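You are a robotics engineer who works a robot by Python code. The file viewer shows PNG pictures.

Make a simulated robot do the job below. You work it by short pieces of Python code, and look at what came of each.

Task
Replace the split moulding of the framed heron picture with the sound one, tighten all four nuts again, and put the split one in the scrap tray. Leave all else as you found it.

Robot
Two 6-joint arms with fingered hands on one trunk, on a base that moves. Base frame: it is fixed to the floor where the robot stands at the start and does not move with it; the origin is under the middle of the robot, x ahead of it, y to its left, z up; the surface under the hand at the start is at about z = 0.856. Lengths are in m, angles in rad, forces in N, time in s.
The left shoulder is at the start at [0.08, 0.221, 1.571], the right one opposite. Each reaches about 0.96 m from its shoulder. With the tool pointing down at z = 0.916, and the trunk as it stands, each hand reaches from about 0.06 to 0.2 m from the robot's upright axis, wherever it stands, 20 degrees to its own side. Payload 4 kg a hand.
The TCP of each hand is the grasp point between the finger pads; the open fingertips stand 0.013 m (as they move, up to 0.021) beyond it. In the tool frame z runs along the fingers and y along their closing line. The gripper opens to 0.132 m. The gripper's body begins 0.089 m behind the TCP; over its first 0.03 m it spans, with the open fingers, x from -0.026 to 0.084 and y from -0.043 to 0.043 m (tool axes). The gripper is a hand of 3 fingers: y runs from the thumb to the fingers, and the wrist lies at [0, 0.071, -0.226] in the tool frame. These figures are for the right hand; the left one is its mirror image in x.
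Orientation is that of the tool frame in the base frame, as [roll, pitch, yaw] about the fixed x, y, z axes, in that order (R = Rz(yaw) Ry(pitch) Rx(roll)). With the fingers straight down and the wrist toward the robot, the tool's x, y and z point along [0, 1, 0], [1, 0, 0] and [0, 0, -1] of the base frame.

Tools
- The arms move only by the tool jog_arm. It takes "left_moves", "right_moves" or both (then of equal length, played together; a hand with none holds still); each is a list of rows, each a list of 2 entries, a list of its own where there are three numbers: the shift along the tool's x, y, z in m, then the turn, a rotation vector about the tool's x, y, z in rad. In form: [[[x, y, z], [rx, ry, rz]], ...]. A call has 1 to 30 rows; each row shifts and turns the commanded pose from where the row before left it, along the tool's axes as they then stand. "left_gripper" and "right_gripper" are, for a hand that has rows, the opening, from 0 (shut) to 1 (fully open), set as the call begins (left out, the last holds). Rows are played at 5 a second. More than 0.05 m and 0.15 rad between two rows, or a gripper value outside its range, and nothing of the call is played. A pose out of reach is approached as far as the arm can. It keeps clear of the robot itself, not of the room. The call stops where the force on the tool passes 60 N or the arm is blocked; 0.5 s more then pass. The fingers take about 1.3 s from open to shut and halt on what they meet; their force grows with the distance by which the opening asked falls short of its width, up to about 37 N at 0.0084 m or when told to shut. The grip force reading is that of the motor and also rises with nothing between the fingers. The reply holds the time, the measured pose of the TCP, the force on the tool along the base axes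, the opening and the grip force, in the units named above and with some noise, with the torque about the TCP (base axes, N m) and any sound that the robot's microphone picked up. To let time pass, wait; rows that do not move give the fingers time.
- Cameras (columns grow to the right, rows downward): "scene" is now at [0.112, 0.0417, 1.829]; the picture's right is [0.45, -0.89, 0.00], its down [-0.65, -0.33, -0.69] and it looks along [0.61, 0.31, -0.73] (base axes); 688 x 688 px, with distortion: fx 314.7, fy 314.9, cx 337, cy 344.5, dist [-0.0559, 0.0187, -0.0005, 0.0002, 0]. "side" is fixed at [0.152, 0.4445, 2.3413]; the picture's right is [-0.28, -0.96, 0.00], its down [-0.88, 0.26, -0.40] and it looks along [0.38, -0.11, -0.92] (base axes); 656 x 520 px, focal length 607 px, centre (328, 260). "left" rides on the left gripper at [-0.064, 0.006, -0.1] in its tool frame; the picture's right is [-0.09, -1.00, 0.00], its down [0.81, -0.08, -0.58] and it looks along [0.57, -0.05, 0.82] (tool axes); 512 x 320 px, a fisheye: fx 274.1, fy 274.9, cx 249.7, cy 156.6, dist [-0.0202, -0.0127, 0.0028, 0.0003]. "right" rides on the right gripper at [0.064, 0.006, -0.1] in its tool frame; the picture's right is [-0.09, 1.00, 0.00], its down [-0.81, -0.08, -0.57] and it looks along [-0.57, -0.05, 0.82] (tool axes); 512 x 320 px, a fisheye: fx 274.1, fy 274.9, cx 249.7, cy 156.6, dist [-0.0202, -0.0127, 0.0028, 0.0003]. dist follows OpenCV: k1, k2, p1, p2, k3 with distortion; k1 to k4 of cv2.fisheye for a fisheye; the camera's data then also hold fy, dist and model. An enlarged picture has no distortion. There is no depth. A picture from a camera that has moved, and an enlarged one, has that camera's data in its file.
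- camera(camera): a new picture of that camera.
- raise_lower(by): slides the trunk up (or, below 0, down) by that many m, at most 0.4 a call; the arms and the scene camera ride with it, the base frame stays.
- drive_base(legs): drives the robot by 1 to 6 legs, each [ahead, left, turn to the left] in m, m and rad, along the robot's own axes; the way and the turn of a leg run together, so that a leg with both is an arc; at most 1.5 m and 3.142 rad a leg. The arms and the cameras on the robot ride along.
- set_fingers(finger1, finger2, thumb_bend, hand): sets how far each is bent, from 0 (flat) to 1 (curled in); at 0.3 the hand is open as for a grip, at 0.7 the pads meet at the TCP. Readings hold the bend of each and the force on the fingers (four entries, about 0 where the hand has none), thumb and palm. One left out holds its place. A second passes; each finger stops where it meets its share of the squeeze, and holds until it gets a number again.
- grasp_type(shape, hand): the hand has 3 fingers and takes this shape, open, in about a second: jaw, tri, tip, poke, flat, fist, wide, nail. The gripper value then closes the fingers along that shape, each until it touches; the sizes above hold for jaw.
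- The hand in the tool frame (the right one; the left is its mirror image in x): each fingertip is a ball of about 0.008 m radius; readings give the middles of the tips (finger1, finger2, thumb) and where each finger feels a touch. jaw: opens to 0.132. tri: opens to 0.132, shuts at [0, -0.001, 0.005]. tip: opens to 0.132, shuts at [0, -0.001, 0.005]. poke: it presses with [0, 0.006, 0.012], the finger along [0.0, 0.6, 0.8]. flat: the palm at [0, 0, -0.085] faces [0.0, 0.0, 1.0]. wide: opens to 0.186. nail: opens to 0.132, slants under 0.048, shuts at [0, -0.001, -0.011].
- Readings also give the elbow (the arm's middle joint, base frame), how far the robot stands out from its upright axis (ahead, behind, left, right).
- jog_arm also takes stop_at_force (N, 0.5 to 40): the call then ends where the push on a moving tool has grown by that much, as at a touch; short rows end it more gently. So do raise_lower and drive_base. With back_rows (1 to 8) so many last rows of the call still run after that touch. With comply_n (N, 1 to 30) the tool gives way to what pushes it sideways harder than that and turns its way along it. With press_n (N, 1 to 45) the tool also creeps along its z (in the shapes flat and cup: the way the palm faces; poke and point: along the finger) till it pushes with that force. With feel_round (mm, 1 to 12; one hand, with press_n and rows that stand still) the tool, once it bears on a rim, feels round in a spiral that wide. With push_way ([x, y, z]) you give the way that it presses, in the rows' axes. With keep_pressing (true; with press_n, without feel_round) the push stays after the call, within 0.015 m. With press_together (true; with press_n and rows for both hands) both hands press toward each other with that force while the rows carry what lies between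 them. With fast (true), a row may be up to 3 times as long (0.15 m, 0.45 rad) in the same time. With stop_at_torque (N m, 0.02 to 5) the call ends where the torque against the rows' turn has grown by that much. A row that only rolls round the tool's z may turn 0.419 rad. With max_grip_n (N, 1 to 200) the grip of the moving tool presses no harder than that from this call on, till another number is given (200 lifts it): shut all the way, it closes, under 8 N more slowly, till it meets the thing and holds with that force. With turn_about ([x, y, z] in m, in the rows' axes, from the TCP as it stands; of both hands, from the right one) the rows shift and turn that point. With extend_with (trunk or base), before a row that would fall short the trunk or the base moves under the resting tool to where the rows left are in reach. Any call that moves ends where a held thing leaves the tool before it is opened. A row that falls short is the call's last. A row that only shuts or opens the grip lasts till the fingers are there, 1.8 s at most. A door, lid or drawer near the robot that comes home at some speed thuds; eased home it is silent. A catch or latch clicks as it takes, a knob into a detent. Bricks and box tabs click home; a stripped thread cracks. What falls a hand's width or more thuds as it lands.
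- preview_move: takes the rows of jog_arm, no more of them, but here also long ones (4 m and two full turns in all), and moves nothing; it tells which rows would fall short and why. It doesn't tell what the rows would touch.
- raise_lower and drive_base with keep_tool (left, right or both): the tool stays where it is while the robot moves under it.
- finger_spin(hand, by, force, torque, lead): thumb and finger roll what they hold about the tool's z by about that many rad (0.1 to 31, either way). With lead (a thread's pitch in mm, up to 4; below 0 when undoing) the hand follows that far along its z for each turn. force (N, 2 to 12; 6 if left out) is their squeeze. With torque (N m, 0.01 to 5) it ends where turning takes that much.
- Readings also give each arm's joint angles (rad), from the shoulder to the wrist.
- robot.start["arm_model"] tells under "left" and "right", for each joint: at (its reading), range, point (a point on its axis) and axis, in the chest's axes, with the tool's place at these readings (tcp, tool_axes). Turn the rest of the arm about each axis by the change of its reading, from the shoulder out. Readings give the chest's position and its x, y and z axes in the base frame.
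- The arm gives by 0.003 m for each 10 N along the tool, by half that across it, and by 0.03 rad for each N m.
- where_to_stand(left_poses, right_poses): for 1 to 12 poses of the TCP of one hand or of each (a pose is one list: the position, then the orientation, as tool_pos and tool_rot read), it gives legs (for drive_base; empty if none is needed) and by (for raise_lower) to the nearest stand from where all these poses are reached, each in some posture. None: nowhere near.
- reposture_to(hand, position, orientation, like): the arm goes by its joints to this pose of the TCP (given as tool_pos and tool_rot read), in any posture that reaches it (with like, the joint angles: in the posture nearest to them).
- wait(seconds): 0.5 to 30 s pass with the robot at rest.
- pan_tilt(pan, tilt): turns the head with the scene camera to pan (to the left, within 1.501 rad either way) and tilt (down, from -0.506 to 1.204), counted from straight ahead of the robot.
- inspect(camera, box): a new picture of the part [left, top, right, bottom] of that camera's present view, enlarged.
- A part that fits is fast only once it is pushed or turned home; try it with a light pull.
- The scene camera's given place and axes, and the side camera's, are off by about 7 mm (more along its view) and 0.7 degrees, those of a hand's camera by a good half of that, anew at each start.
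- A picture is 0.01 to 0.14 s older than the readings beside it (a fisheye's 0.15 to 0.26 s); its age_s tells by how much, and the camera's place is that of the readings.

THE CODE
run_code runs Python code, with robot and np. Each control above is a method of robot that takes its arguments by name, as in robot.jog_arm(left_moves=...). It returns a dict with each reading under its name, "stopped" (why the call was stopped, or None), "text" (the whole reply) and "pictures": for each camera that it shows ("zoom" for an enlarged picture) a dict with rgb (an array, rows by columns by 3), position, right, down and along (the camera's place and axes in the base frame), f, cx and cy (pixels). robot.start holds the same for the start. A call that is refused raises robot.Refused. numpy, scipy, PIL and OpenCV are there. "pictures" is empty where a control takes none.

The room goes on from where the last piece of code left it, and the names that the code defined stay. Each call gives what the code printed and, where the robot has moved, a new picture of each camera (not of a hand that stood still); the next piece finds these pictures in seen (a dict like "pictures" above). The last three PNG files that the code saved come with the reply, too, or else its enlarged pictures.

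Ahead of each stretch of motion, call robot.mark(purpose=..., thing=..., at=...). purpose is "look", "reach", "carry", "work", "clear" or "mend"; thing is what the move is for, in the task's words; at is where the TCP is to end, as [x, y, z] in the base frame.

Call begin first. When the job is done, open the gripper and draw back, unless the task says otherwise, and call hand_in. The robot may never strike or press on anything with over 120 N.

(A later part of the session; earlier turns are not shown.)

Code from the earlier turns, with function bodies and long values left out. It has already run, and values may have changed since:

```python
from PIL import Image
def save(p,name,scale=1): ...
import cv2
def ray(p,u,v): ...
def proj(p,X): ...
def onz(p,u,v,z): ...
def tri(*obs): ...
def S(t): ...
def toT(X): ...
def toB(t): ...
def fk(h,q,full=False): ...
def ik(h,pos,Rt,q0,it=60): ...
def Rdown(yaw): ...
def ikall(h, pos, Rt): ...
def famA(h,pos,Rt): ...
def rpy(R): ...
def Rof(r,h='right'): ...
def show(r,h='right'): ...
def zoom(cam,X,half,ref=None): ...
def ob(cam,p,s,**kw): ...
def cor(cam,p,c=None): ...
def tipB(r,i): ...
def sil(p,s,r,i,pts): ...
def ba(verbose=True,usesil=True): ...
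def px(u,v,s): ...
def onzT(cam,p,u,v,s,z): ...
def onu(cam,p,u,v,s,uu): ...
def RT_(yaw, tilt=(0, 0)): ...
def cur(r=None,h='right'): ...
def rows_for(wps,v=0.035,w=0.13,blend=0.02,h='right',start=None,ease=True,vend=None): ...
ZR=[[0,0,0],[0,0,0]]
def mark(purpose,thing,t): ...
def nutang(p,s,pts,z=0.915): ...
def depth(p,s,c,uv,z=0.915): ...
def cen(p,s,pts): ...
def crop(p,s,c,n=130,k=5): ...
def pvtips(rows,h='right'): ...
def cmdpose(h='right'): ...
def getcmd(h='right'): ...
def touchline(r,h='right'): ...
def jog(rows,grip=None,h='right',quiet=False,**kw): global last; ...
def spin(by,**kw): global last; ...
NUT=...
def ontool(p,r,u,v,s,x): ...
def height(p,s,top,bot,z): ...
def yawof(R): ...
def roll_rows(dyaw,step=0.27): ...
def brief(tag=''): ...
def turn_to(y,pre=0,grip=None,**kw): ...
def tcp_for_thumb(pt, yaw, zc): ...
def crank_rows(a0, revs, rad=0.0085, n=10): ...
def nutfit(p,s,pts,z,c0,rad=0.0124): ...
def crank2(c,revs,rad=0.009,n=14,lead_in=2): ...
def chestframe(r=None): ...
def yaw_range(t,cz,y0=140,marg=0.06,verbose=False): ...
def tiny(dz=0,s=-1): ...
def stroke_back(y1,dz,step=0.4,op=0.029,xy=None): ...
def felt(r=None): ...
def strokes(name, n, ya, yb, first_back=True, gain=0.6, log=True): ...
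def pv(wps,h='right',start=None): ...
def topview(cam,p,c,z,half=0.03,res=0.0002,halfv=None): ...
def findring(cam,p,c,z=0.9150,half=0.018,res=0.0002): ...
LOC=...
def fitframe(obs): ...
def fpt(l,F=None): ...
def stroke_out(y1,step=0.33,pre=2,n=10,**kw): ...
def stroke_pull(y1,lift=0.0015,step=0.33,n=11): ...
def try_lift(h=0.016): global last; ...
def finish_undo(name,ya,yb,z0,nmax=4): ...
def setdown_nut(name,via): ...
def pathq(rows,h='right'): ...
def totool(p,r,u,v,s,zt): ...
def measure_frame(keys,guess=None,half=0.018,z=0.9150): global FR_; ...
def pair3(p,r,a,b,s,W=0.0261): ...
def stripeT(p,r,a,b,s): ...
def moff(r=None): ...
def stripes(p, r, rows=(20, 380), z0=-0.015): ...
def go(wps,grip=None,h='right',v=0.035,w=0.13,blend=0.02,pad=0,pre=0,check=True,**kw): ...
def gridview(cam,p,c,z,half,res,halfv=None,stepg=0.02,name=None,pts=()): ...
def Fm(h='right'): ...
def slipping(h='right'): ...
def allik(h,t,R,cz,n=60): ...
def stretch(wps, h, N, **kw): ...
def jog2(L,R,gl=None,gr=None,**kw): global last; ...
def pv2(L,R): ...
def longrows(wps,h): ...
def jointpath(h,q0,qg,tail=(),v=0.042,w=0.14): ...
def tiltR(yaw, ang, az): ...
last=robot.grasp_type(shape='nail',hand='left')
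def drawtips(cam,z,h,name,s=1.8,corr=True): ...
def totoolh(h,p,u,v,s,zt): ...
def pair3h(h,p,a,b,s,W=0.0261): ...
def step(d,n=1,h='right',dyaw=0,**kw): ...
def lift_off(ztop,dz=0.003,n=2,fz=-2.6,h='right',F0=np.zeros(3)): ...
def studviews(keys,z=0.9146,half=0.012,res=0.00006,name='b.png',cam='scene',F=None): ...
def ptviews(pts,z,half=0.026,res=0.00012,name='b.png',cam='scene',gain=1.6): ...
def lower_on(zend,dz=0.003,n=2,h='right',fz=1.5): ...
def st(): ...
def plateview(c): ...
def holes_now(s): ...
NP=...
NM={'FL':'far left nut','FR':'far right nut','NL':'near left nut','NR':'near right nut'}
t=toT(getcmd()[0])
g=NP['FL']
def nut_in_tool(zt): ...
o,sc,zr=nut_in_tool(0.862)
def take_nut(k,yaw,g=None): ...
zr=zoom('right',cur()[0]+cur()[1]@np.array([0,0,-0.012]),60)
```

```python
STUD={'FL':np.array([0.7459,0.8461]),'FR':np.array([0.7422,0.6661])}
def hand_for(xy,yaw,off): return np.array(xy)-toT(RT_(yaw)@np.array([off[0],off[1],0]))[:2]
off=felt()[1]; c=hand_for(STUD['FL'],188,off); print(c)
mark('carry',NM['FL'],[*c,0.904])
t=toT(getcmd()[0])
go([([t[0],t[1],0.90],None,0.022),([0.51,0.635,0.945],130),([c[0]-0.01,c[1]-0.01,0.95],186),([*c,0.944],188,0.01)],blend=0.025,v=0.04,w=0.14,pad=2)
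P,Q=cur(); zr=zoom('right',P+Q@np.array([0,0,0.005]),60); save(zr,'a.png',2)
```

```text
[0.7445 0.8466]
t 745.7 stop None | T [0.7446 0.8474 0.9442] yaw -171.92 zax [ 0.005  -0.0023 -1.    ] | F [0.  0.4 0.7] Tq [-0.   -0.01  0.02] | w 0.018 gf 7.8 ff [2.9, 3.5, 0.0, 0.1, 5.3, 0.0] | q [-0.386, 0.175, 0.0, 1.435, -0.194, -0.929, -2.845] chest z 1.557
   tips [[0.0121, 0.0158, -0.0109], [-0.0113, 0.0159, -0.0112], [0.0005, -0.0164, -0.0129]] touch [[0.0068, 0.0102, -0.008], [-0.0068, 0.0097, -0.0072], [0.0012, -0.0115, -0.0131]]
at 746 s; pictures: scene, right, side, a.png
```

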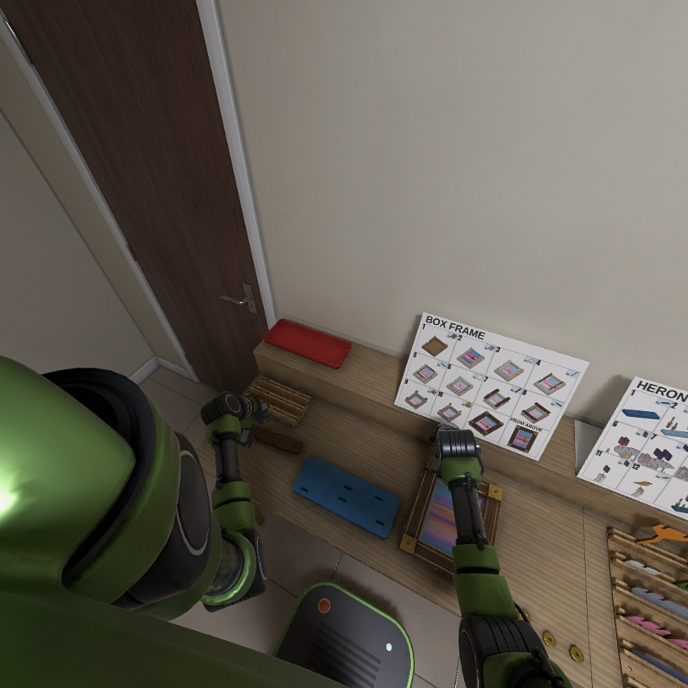

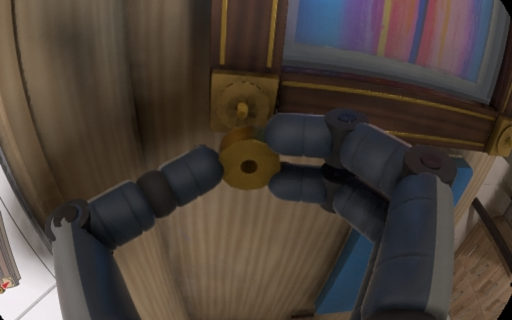

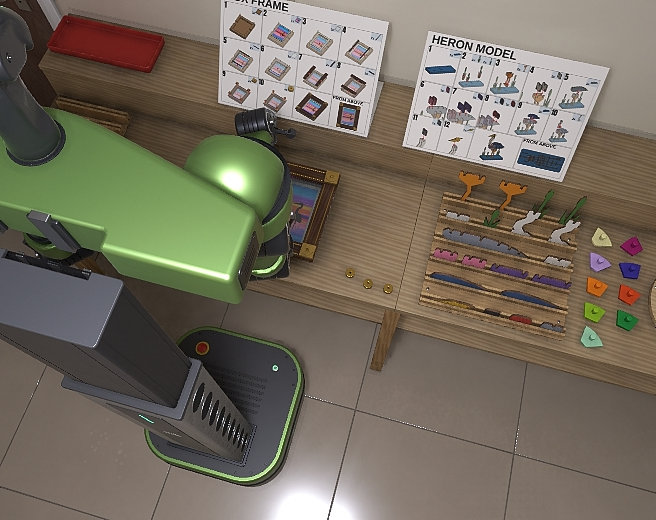

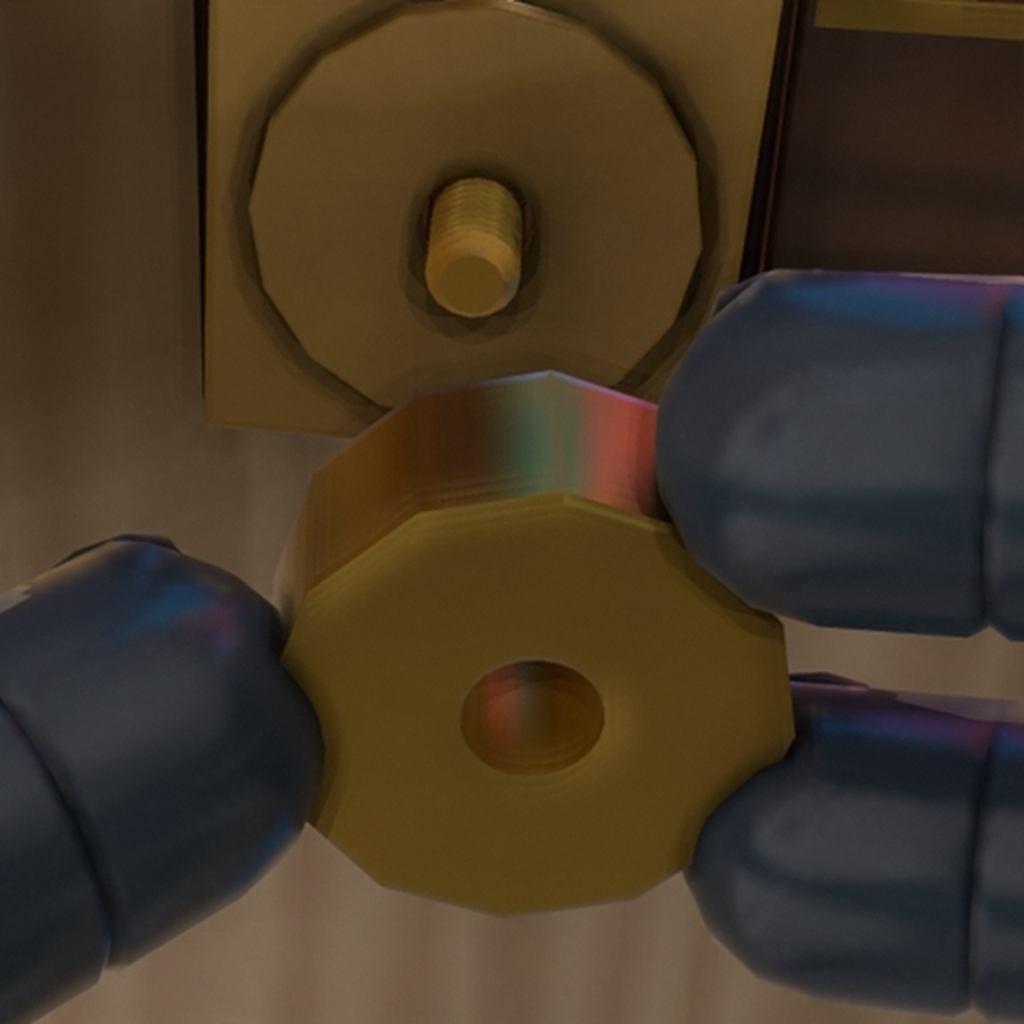

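```python
def tray(p,u,v,s):
    q=cor('right',p); o,d=ray(q,*px(u,v,s)); Q=cur()[1]
    o=np.array([0.064,0.006,-0.1])+Q.T@(q['position']-np.array(p['position']))
    return o,Q.T@d
def tpt(p,u,v,s,zt):
    o,d=tray(p,u,v,s); return o+d*(zt-o[2])/d[2]
def tpair(p,a,b,s,W):
    A=tpt(p,*a,s,0); B=tpt(p,*b,s,0); o=tray(p,*a,s)[0]; k=W/np.linalg.norm(A-B); return o+k*((A+B)/2-o)
print(tpair(zr,(283,657),(795,735),2,0.0248), tpair(zr,(565,494),(510,915),2,0.0248))
print('nut top',tpt(zr,532,717,2,-0.0145)); print('stud',tpt(zr,472,287,2,0.944-0.9146))
print('boss',tpair(zr,(250,205),(704,215),2,0.030),tpt(zr,477,208,2,0.944-0.904))
print('nut bottom front',tpt(zr,551,371,2,-0.0025),'top front',tpt(zr,565,494,2,-0.0145))
print(Q.T@(np.array(zr['position'])-P))
```

```text
[ 0.0002  0.0011 -0.0142] [ 0.0001  0.0008 -0.0157]
nut top [-0.0007  0.0005 -0.0145]
stud [ 0.0008 -0.0033  0.0294]
boss [ 0.0022 -0.003   0.0379] [ 0.0014 -0.0031  0.04  ]
nut bottom front [ 0.0114  0.0026 -0.0025] top front [ 0.0115  0.0032 -0.0145]
[ 0.0657  0.0071 -0.099 ]
at 746 s; pictures: none, as the robot has not moved
```

```python
def lower_nut(dxy,zend=0.9035):
    P,Q=getcmd(); t=toT(P+Q@np.array([dxy[0],dxy[1],0]))
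    go([([t[0],t[1],0.925],None,0.008),([t[0],t[1],0.916],None,0.005)],blend=0.002)
    go([([t[0],t[1],zend],None)],v=0.0018,stop_at_force=1.5,check=False)
    print(toT(getcmd()[0]),felt())
    return zoom('right',cur()[0]+cur()[1]@np.array([0,0,-0.008]),60)
zr=lower_nut((0.0014,-0.003)); save(zr,'a.png',1.6)
```

```text
t 747.2 stop None | T [0.7459 0.8446 0.9164] yaw -171.92 zax [ 0.005  -0.0023 -1.    ] | F [ 0.2  0.1 -0.6] Tq [-0.02 -0.   -0.01] | w 0.018 gf 7.2 ff [2.9, 3.6, 0.0, 0.0, 5.3, 0.0] | q [-0.379, 0.192, 0.0, 1.332, -0.202, -0.841, -2.831] chest z 1.557
   tips [[0.0121, 0.0158, -0.0109], [-0.0113, 0.0159, -0.0112], [0.0005, -0.0164, -0.0129]] touch [[0.0072, 0.011, -0.0078], [-0.0062, 0.0099, -0.0067], [0.001, -0.0112, -0.0126]]
t 749.4 stop stopped in row 8 (right hand): the force on the tool changed by as much as was asked; the commanded pose now lies on the row's line, as far along as the tool got | T [0.7481 0.8462 0.9049] yaw -171.80 zax [ 0.003  -0.0026 -1.    ] | F [-0.  -1.1 -1. ] Tq [-0.01  0.01  0.02] | w 0.018 gf 8.1 ff [3.8, 4.2, 0.0, 0.1, 5.8, 0.0] | q [-0.382, 0.201, 0.0, 1.285, -0.211, -0.808, -2.817] chest z 1.557
   tips [[0.0121, 0.0158, -0.0109], [-0.012, 0.0145, -0.0105], [-0.0002, -0.0174, -0.0109]] touch [[0.0073, 0.0102, -0.0065], [-0.0071, 0.0097, -0.0059], [0.0012, -0.0113, -0.0125]]
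   >> ["stopped in row 8 (right hand): the force on the tool changed by as much as was asked; the commanded pose now lies on the row's line, as far along as the tool got"]
[0.7475 0.8457 0.9048] (array([0.7494, 0.8447]), array([ 0.0017, -0.0011]))
at 749 s; pictures: scene, right, side, a.png
```

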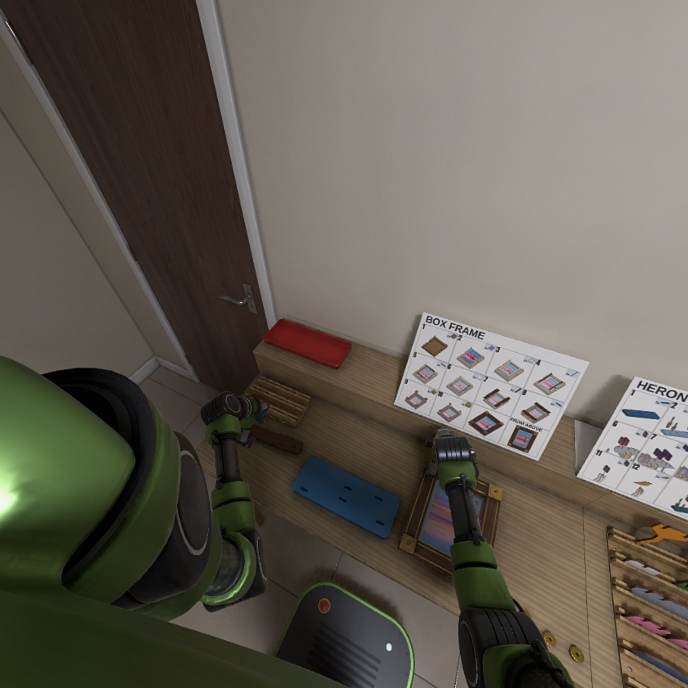

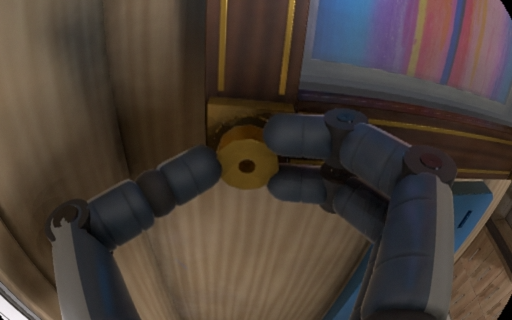

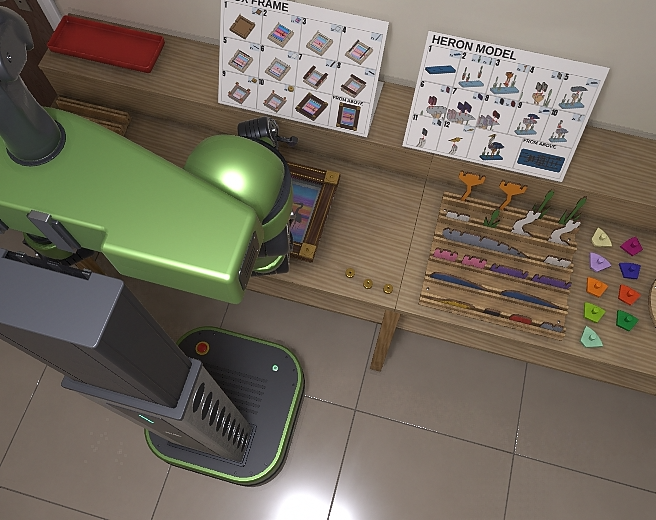

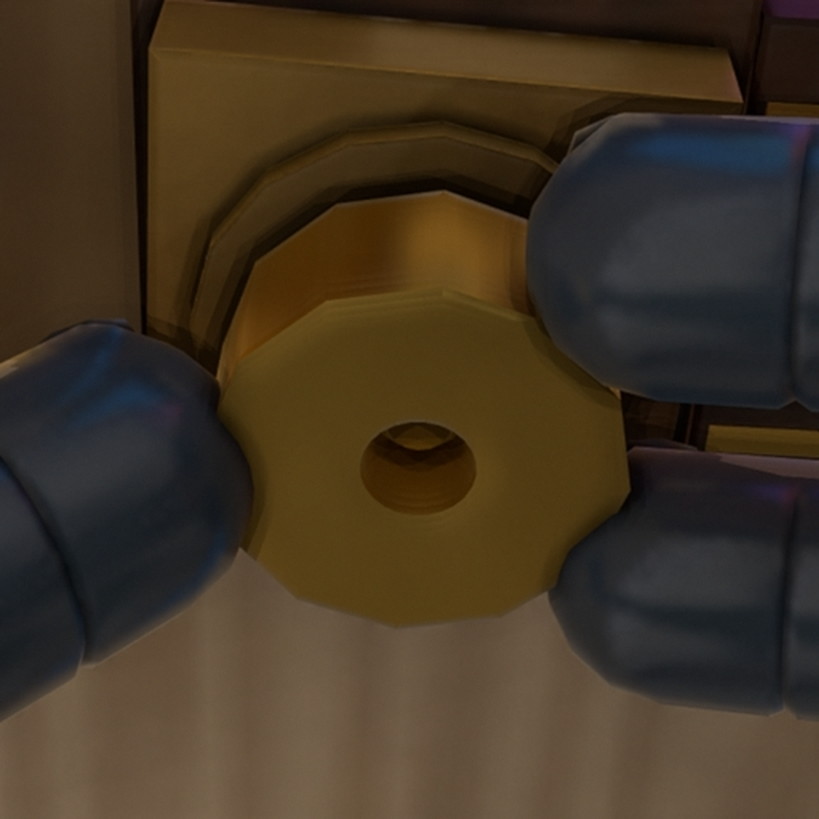

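```python
NUT['FL']=np.array([0.7475,0.8453])
mark('work',NM['FL'],[*NUT['FL'],0.9025])
def tline(tag=''):
    r=last; c,off=felt(); print(tag,'t%.0f z%.4f yaw%.0f F%.1f,%.1f,%.1f Tz%.2f w%.4f c%.4f,%.4f'%(r['clock'],r['right_tool_pos'][2],yawof(Rof(r)),*toT(r['right_ft_force']),r['right_ft_torque'][2],r['right_width'],*c),r['stopped'] or '')
def first_turn(y1,push=0.001,n=9):
    y0=yawof(getcmd()[1])
    jog([[[0,0,push],[0,0,0]]]+roll_rows(y1-y0,0.3),0.0,quiet=True,max_grip_n=n); tline()
def run_down(k,n,ya,yb,zmin=0.9026,grip=10,tq=0.07):
    for i in range(n):
        z=toT(getcmd()[0])[2]; zt=max(zmin,z-0.001*(ya-yb)/360*0.95)
        stroke_back(ya,zt-z,xy=NUT[k]); stroke_out(yb,n=grip); tline()
        if last['stopped'] or last['right_ft_torque'][2]>tq or last['right_width']<0.012: return True
    return False
first_turn(65)
zr=zoom('right',cur()[0]+cur()[1]@np.array([0,0,-0.008]),60); save(zr,'a.png',1.2)
stroke_back(188,0.0008,xy=NUT['FL'])
zr=zoom('right',cur()[0]+cur()[1]@np.array([0,0,-0.008]),60); save(zr,'b.png',1.2)
```

```text
t752 z0.9041 yaw65 F-4.8,2.0,2.3 Tz0.03 w0.0180 c0.7440,0.8454
at 755 s; pictures: scene, right, side, a.png, b.png
```

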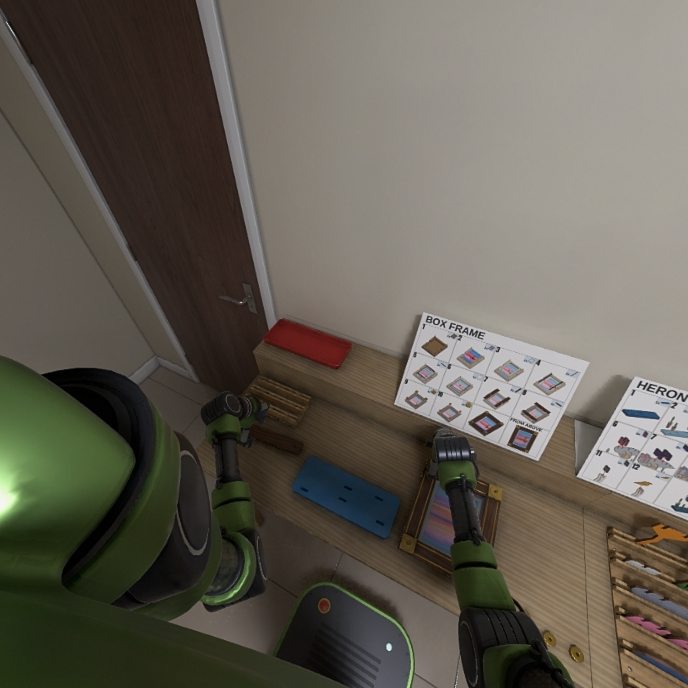

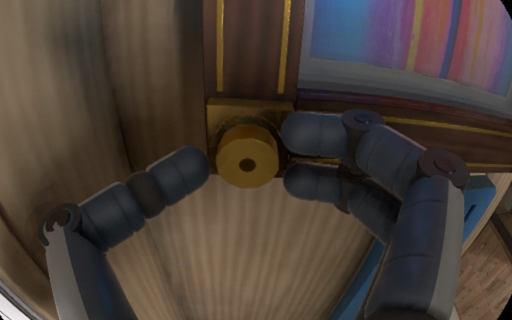

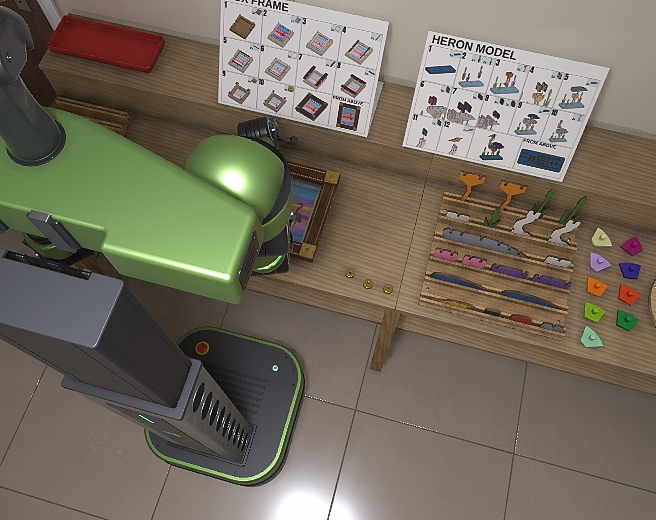

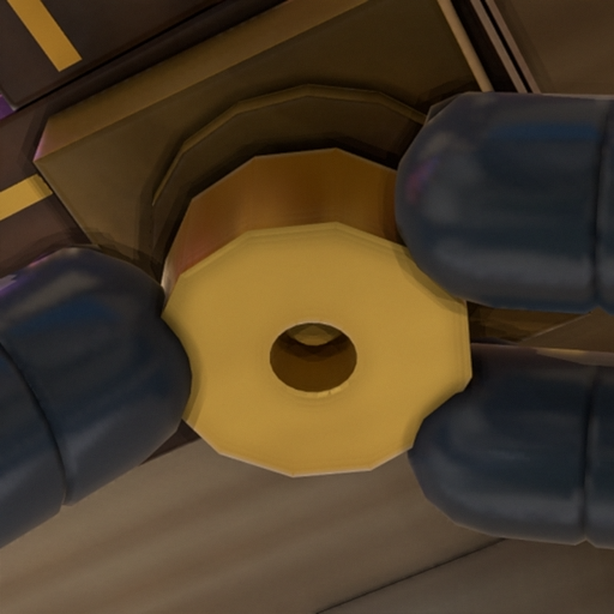

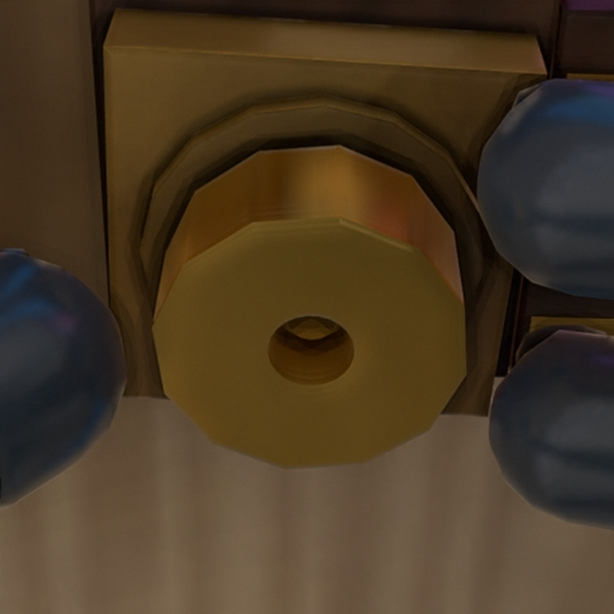

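```python
NUT['FL']=np.array([0.7464,0.8457])
t=toT(getcmd()[0]); R=getcmd()[1]
jog([[(R.T@toB([NUT['FL'][0]-t[0],NUT['FL'][1]-t[1],0])).tolist(),[0,0,0]],tiny(0,1)]+roll_rows(65-188-np.degrees(0.004),0.33),0.0,quiet=True,max_grip_n=10); tline()
done=run_down('FL',5,188,65)
zr=zoom('right',cur()[0]+cur()[1]@np.array([0,0,-0.008]),60); save(zr,'a.png',1.2)
```

```text
t757 z0.9019 yaw64 F0.1,4.0,0.1 Tz0.05 w0.0171 c0.7452,0.8433 
 t762 z0.9027 yaw65 F2.4,-1.3,-0.1 Tz-0.01 w0.0166 c0.7449,0.8436 
 t767 z0.9043 yaw65 F-0.9,3.6,-0.1 Tz0.03 w0.0162 c0.7478,0.8416 
 t772 z0.9022 yaw65 F5.1,2.6,0.0 Tz0.01 w0.0159 c0.7465,0.8418 
 t777 z0.9027 yaw65 F3.9,0.5,0.1 Tz0.04 w0.0149 c0.7435,0.8441 
 t783 z0.9020 yaw65 F-4.2,-3.4,0.3 Tz0.01 w0.0178 c0.7431,0.8429
at 783 s; pictures: scene, right, side, a.png
```

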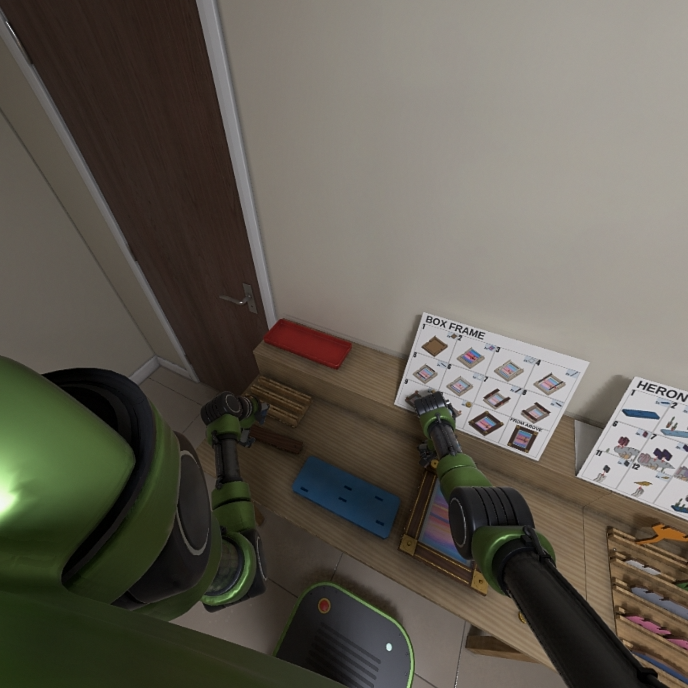

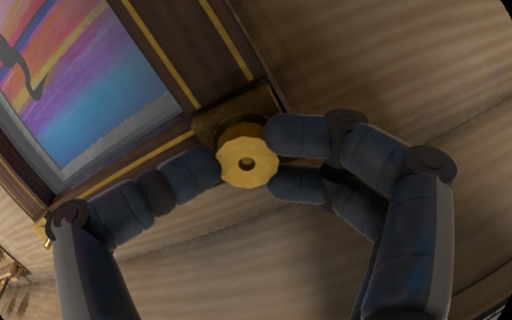

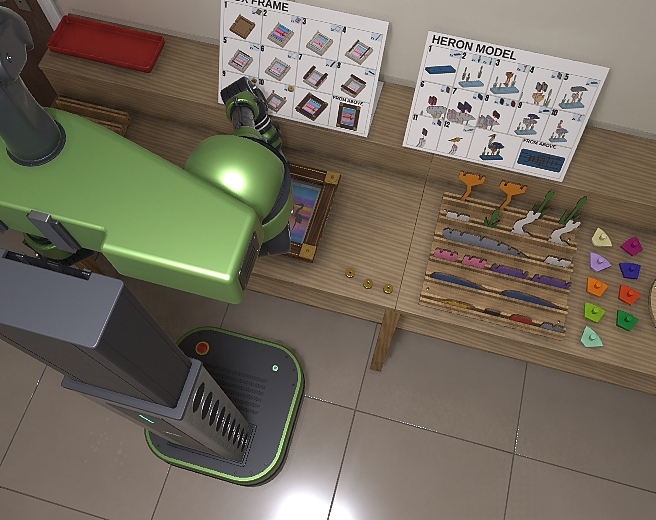

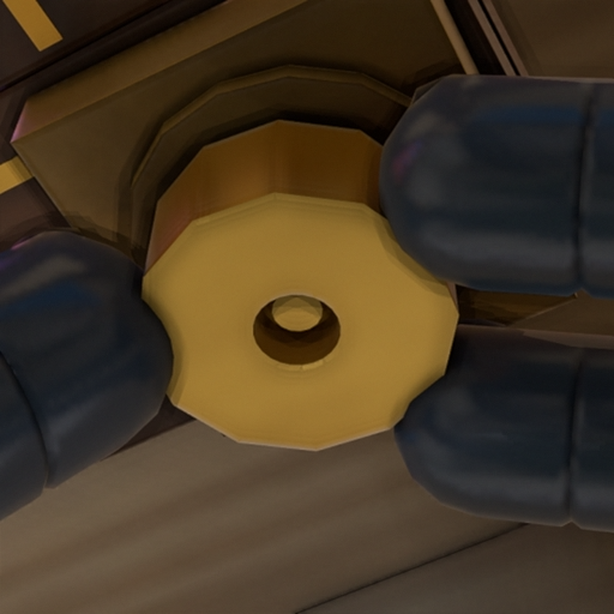

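```python
NUT['FL']=np.array([0.7458,0.8447])
done=run_down('FL',6,188,65,tq=0.08)
zr=zoom('right',cur()[0]+cur()[1]@np.array([0,0,-0.008]),60); save(zr,'a.png',1.2)
```

```text
t789 z0.9011 yaw65 F-7.3,-0.2,2.0 Tz0.02 w0.0170 c0.7443,0.8437 
 t795 z0.9019 yaw65 F-0.9,-1.2,-1.5 Tz0.02 w0.0159 c0.7465,0.8416 
 t800 z0.9021 yaw65 F5.6,2.7,-0.6 Tz0.00 w0.0163 c0.7440,0.8416 
 t806 z0.9020 yaw65 F3.6,-1.8,-1.1 Tz0.02 w0.0173 c0.7455,0.8417 
 t811 z0.9024 yaw65 F3.9,-1.7,-0.2 Tz0.04 w0.0174 c0.7424,0.8416 
 t816 z0.9030 yaw64 F1.6,1.2,1.9 Tz0.05 w0.0165 c0.7446,0.8412
at 816 s; pictures: scene, side, a.png
```

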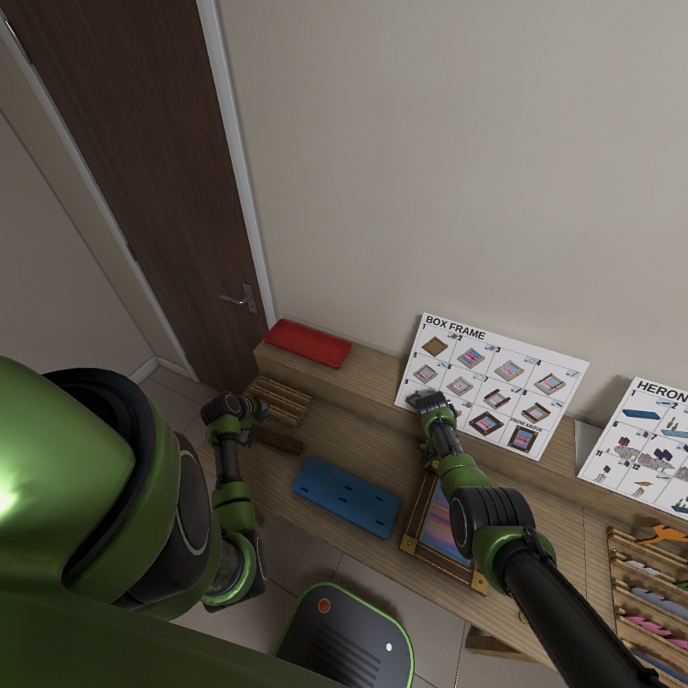

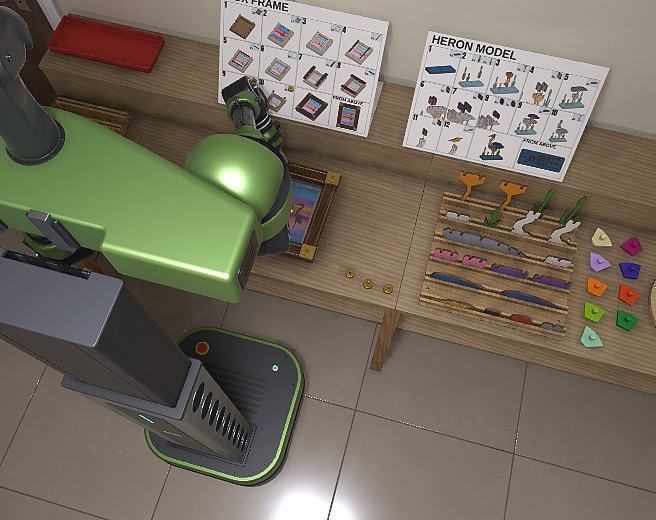

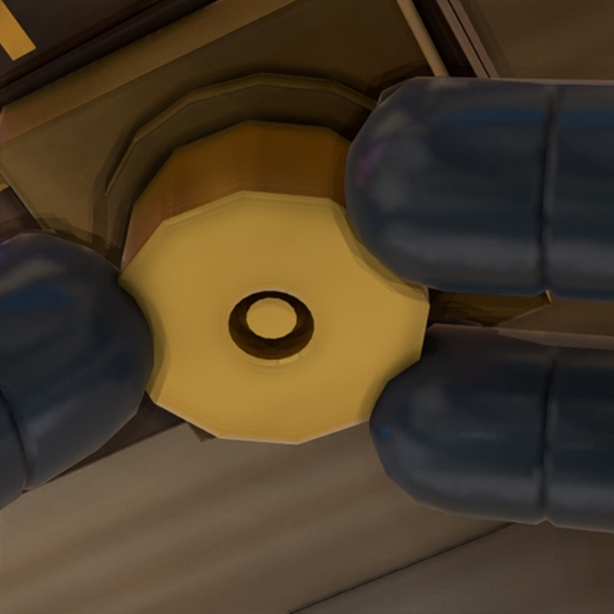

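```python
NUT['FL']=np.array([0.745,0.8425])
def tight_stroke(k,ya,yb,tq=0.22,grip=26,z=0.9026,stp=0.16):
    stroke_back(ya,z-toT(getcmd()[0])[2],xy=NUT[k])
    jog([ZR]*4,0.0,quiet=True,max_grip_n=grip); tline('grip')
    jog(roll_rows(yb-ya,stp),quiet=True,stop_at_torque=tq); tline('turn'); print('   ff',last['right_finger forces'],last['right_grasp_force'])
    return bool(last['stopped'])
ok=tight_stroke('FL',188,65)
zr=zoom('right',cur()[0]+cur()[1]@np.array([0,0,-0.008]),70); save(zr,'a.png',1.2)
```

```text
grip t820 z0.9030 yaw188 F-0.2,0.6,1.3 Tz0.04 w0.0170 c0.7473,0.8415 
turn t823 z0.9040 yaw65 F2.6,2.7,1.8 Tz0.11 w0.0157 c0.7421,0.8458 
   ff [15.3, 14.1, 0.0, 0.1, 25.3, 0.1] 26.0
at 823 s; pictures: scene, side, a.png
```

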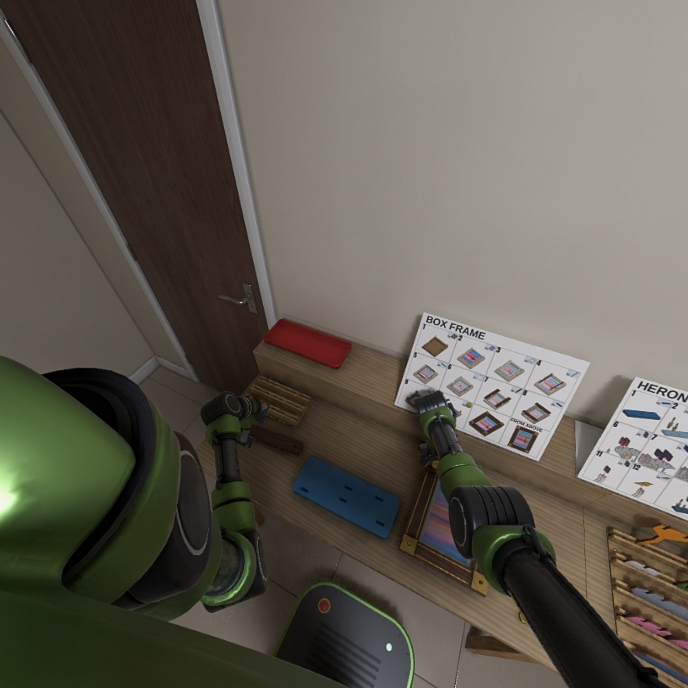

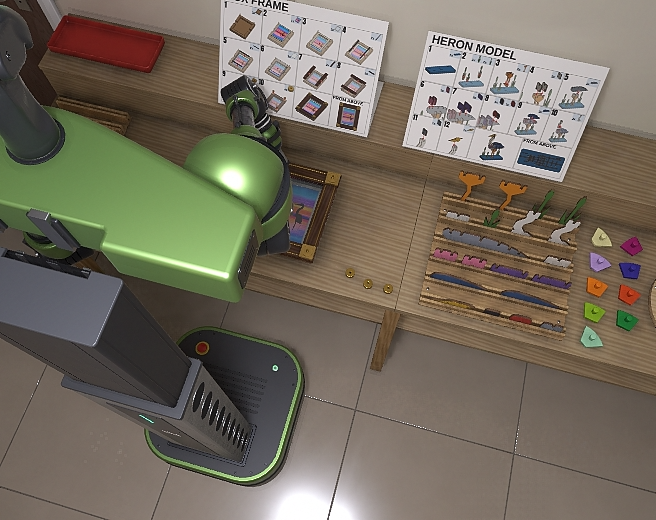

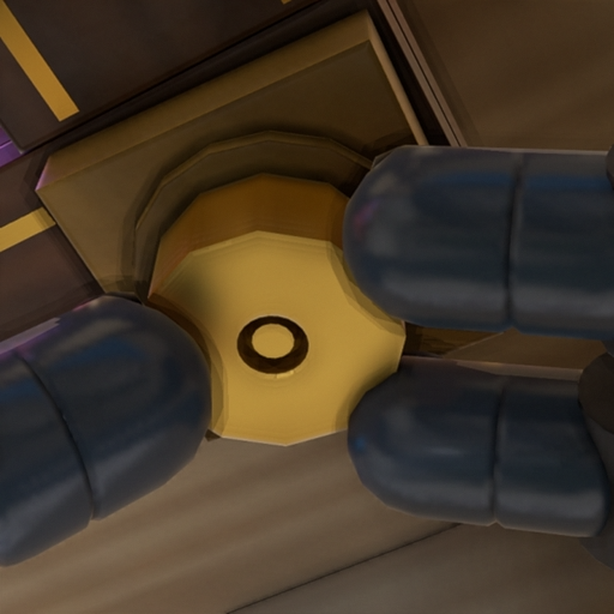

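```python
NUT['FL']=np.array([0.7447,0.8436])
ok=tight_stroke('FL',188,65,tq=0.22,stp=0.12)
jog([ZR]*2,quiet=True); tline('hold')
zr=zoom('right',cur()[0]+cur()[1]@np.array([0,0,-0.008]),70); save(zr,'a.png',1.2)
```

```text
grip t828 z0.9029 yaw188 F-1.6,1.7,0.3 Tz0.11 w0.0165 c0.7467,0.8418 
t 831.8 stop stopped in row 11 (right hand): the torque grew by the amount asked; the commanded pose is now the measured one | T [0.7472 0.8473 0.9066] yaw 123.39 zax [ 0.0166 -0.0161 -0.9997] | F [-1.6  4.4 -0.8] Tq [-0.23 -0.15 -0.11] | w 0.0127 gf 26.1 ff [15.3, 15.1, 0.0, 0.0, 25.3, 0.0] | q [-0.494, 0.379, 0.0, 1.035, -0.73, -1.386, -1.536] chest z 1.5582
   tips [[0.0117, 0.0137, -0.0102], [-0.0117, 0.009, -0.0114], [0.0008, -0.017, -0.0126]] touch [[0.0076, 0.0092, -0.0031], [-0.0076, 0.0042, -0.0046], [0.0006, -0.0135, -0.0056]]
   >> ['stopped in row 11 (right hand): the torque grew by the amount asked; the commanded pose is now the measured one']
turn t832 z0.9066 yaw123 F-1.6,4.4,-0.8 Tz-0.11 w0.0127 c0.7451,0.8428 stopped in row 11 (right hand): the torque grew by the amount asked; the commanded pose is now the measured one
   ff [15.3, 15.1, 0.0, 0.0, 25.3, 0.0] 26.1
hold t832 z0.9067 yaw123 F-2.7,3.4,1.3 Tz-0.07 w0.0127 c0.7451,0.8432
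at 833 s; pictures: scene, right, side, a.png
```

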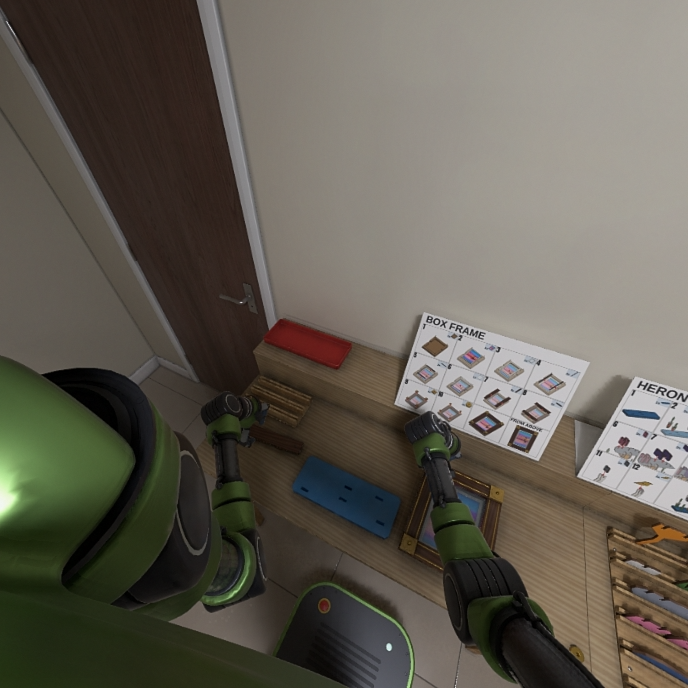

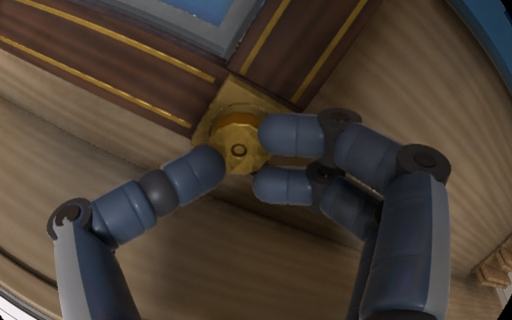

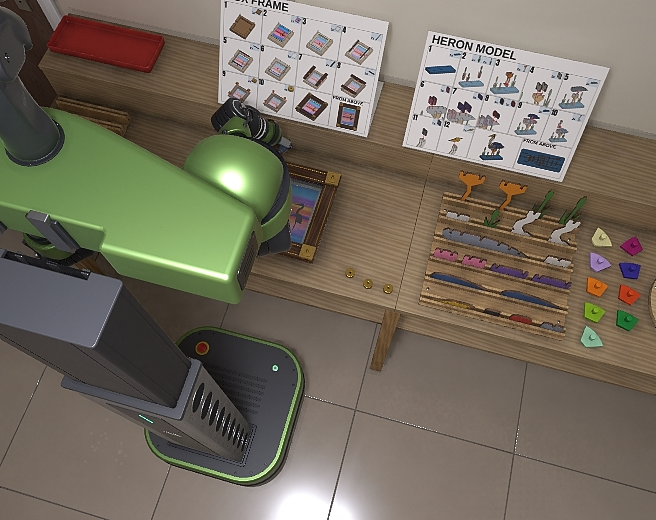

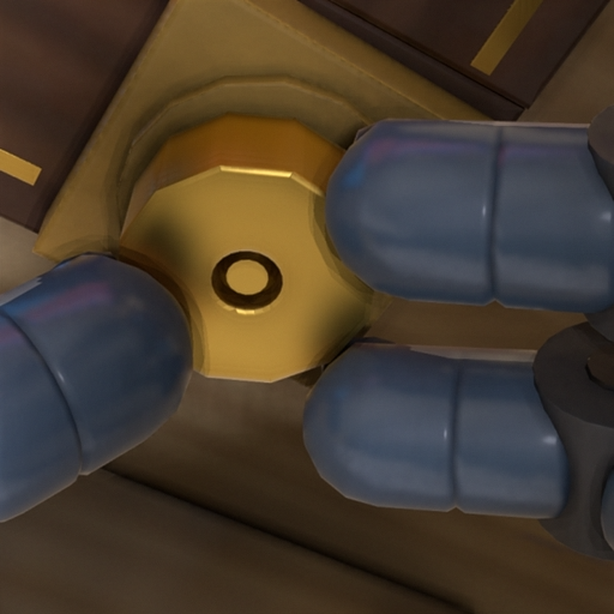

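```python
def nut_angle(zr=None,z=0.915):
    # corner phase (mod 30 deg, table frame) from the outline of the nut's top, fitted on visible arcs
    P,Q=cur(); zr=zr or zoom('right',P+Q@np.array([0,0,-0.012]),60)
    c0=toT(P)[:2]; c,sc=findring('right',zr,c0,z,0.014)
    res=0.00005; im=topview('right',zr,c,z,0.016,res).astype(np.float32); return zr,c,im
NUT['FL']=np.array([0.7455,0.8428])
p,R=getcmd()
jog([ZR]*2,0.029,quiet=True)
go([([*NUT['FL'],0.9024],150)],w=0.14,pad=1)
ims=[]; zr,c,im=nut_angle(); ims.append(im); print(c)
jog([ZR]*5,0.0,quiet=True,max_grip_n=26); tline('grip'); print(last['right_ft_torque'])
for i in range(4):
    jog(roll_rows(-7,0.07)+[ZR],quiet=True); tline('turn')
    zr,c,im=nut_angle(); ims.append(im)
    if last['right_ft_torque'][2]>0.26 or last['right_width']<0.0135: break
ims=[cv2.resize(np.clip(i*1.4,0,255).astype(np.uint8),(400,400)) for i in ims]
while len(ims)<6: ims.append(np.zeros((400,400,3),np.uint8))
Image.fromarray(np.vstack([np.hstack(ims[:3]),np.hstack(ims[3:])])).save('a.png')
```

```text
t 836.0 stop None | T [0.7463 0.8423 0.9018] yaw 149.87 zax [-0.0011 -0.0051 -1.    ] | F [0.3 0.2 1.2] Tq [-0.01 -0.02  0.01] | w 0.0287 gf 0.1 ff [0.0, 0.0, 0.0, 0.0, 0.1, 0.1] | q [-0.459, 0.278, 0.0, 1.175, -0.644, -1.11, -1.97] chest z 1.5584
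[0.7467 0.8411]
grip t838 z0.9019 yaw150 F2.7,-0.2,-0.7 Tz-0.04 w0.0151 c0.7476,0.8416 
[0.07, 0.07, -0.04]
turn t839 z0.9028 yaw143 F2.0,-3.2,3.3 Tz0.25 w0.0152 c0.7468,0.8425 
turn t840 z0.9029 yaw136 F2.6,-3.2,1.7 Tz0.33 w0.0151 c0.7462,0.8413
at 840 s; pictures: scene, right, side, a.png
```

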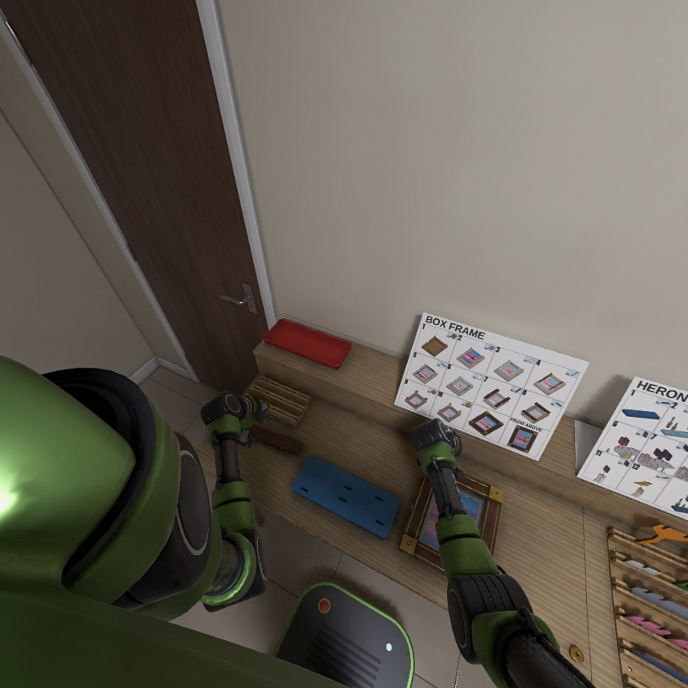

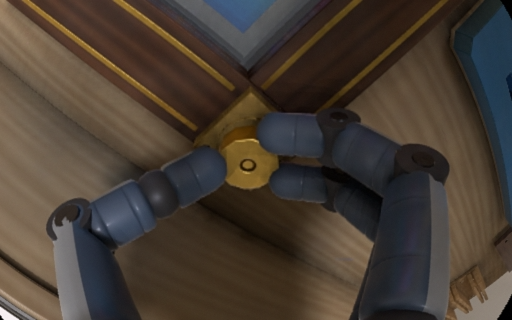

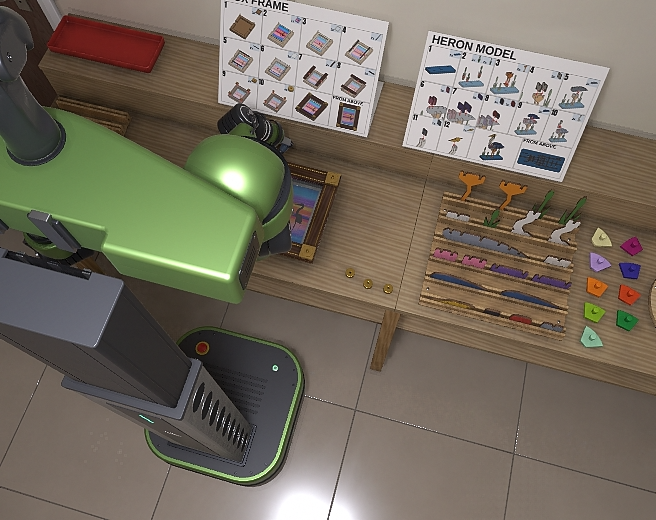

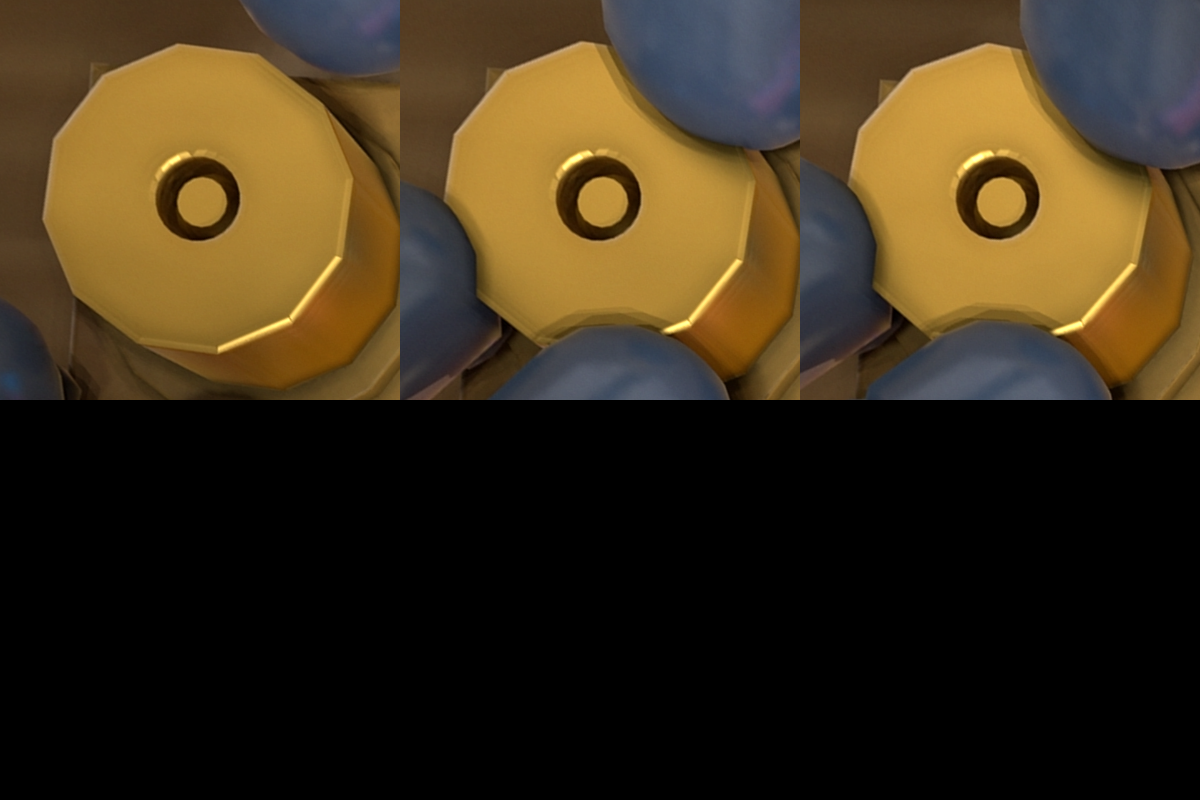

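```python
def leave_nut(k,z=0.93):
    t=toT(getcmd()[0]); mark('clear',NM[k],[t[0],t[1],z])
    jog([ZR]*3,0.034,quiet=True)
    ff=last['right_finger forces']
    if max(ff)>1.5: print('still touching',ff,last.get('right_touch')); raise RuntimeError('touch')
    return t
t=leave_nut('FL'); g=NP['FR']
mark('reach',NM['FR'],[*g,0.849])
go([([t[0],t[1],0.94],None,0.022),([0.52,0.585,0.94],115),([*g,0.90],113,0.025),([*g,0.872],113,0.018)],grip=0.035,blend=0.02,v=0.042,w=0.14,pad=2)
o,sc,zr=nut_in_tool(0.862); print(o,sc,toT(cur()[0]))
studviews(['FL','FR','NL','NR'])
```

```text
t 845.4 stop None | T [0.4993 0.5504 0.8722] yaw 112.96 zax [-0.0006  0.0015 -1.    ] | F [-0.5  0.4 -0.2] Tq [ 0.01 -0.03  0.  ] | w 0.0349 gf 0.0 ff [0.0, 0.0, 0.1, 0.1, 0.0, 0.0] | q [0.248, -0.391, 0.0, 1.784, -0.635, -1.021, -1.988] chest z 1.5577
[0.4967 0.5506] 0.78 [0.4993 0.5504 0.8722]
FL [0.7461 0.8458]
FR [0.7423 0.6658]
NL [0.5161 0.8506]
NR [0.5123 0.6706]
at 845 s; pictures: scene, right, side, b.png
```

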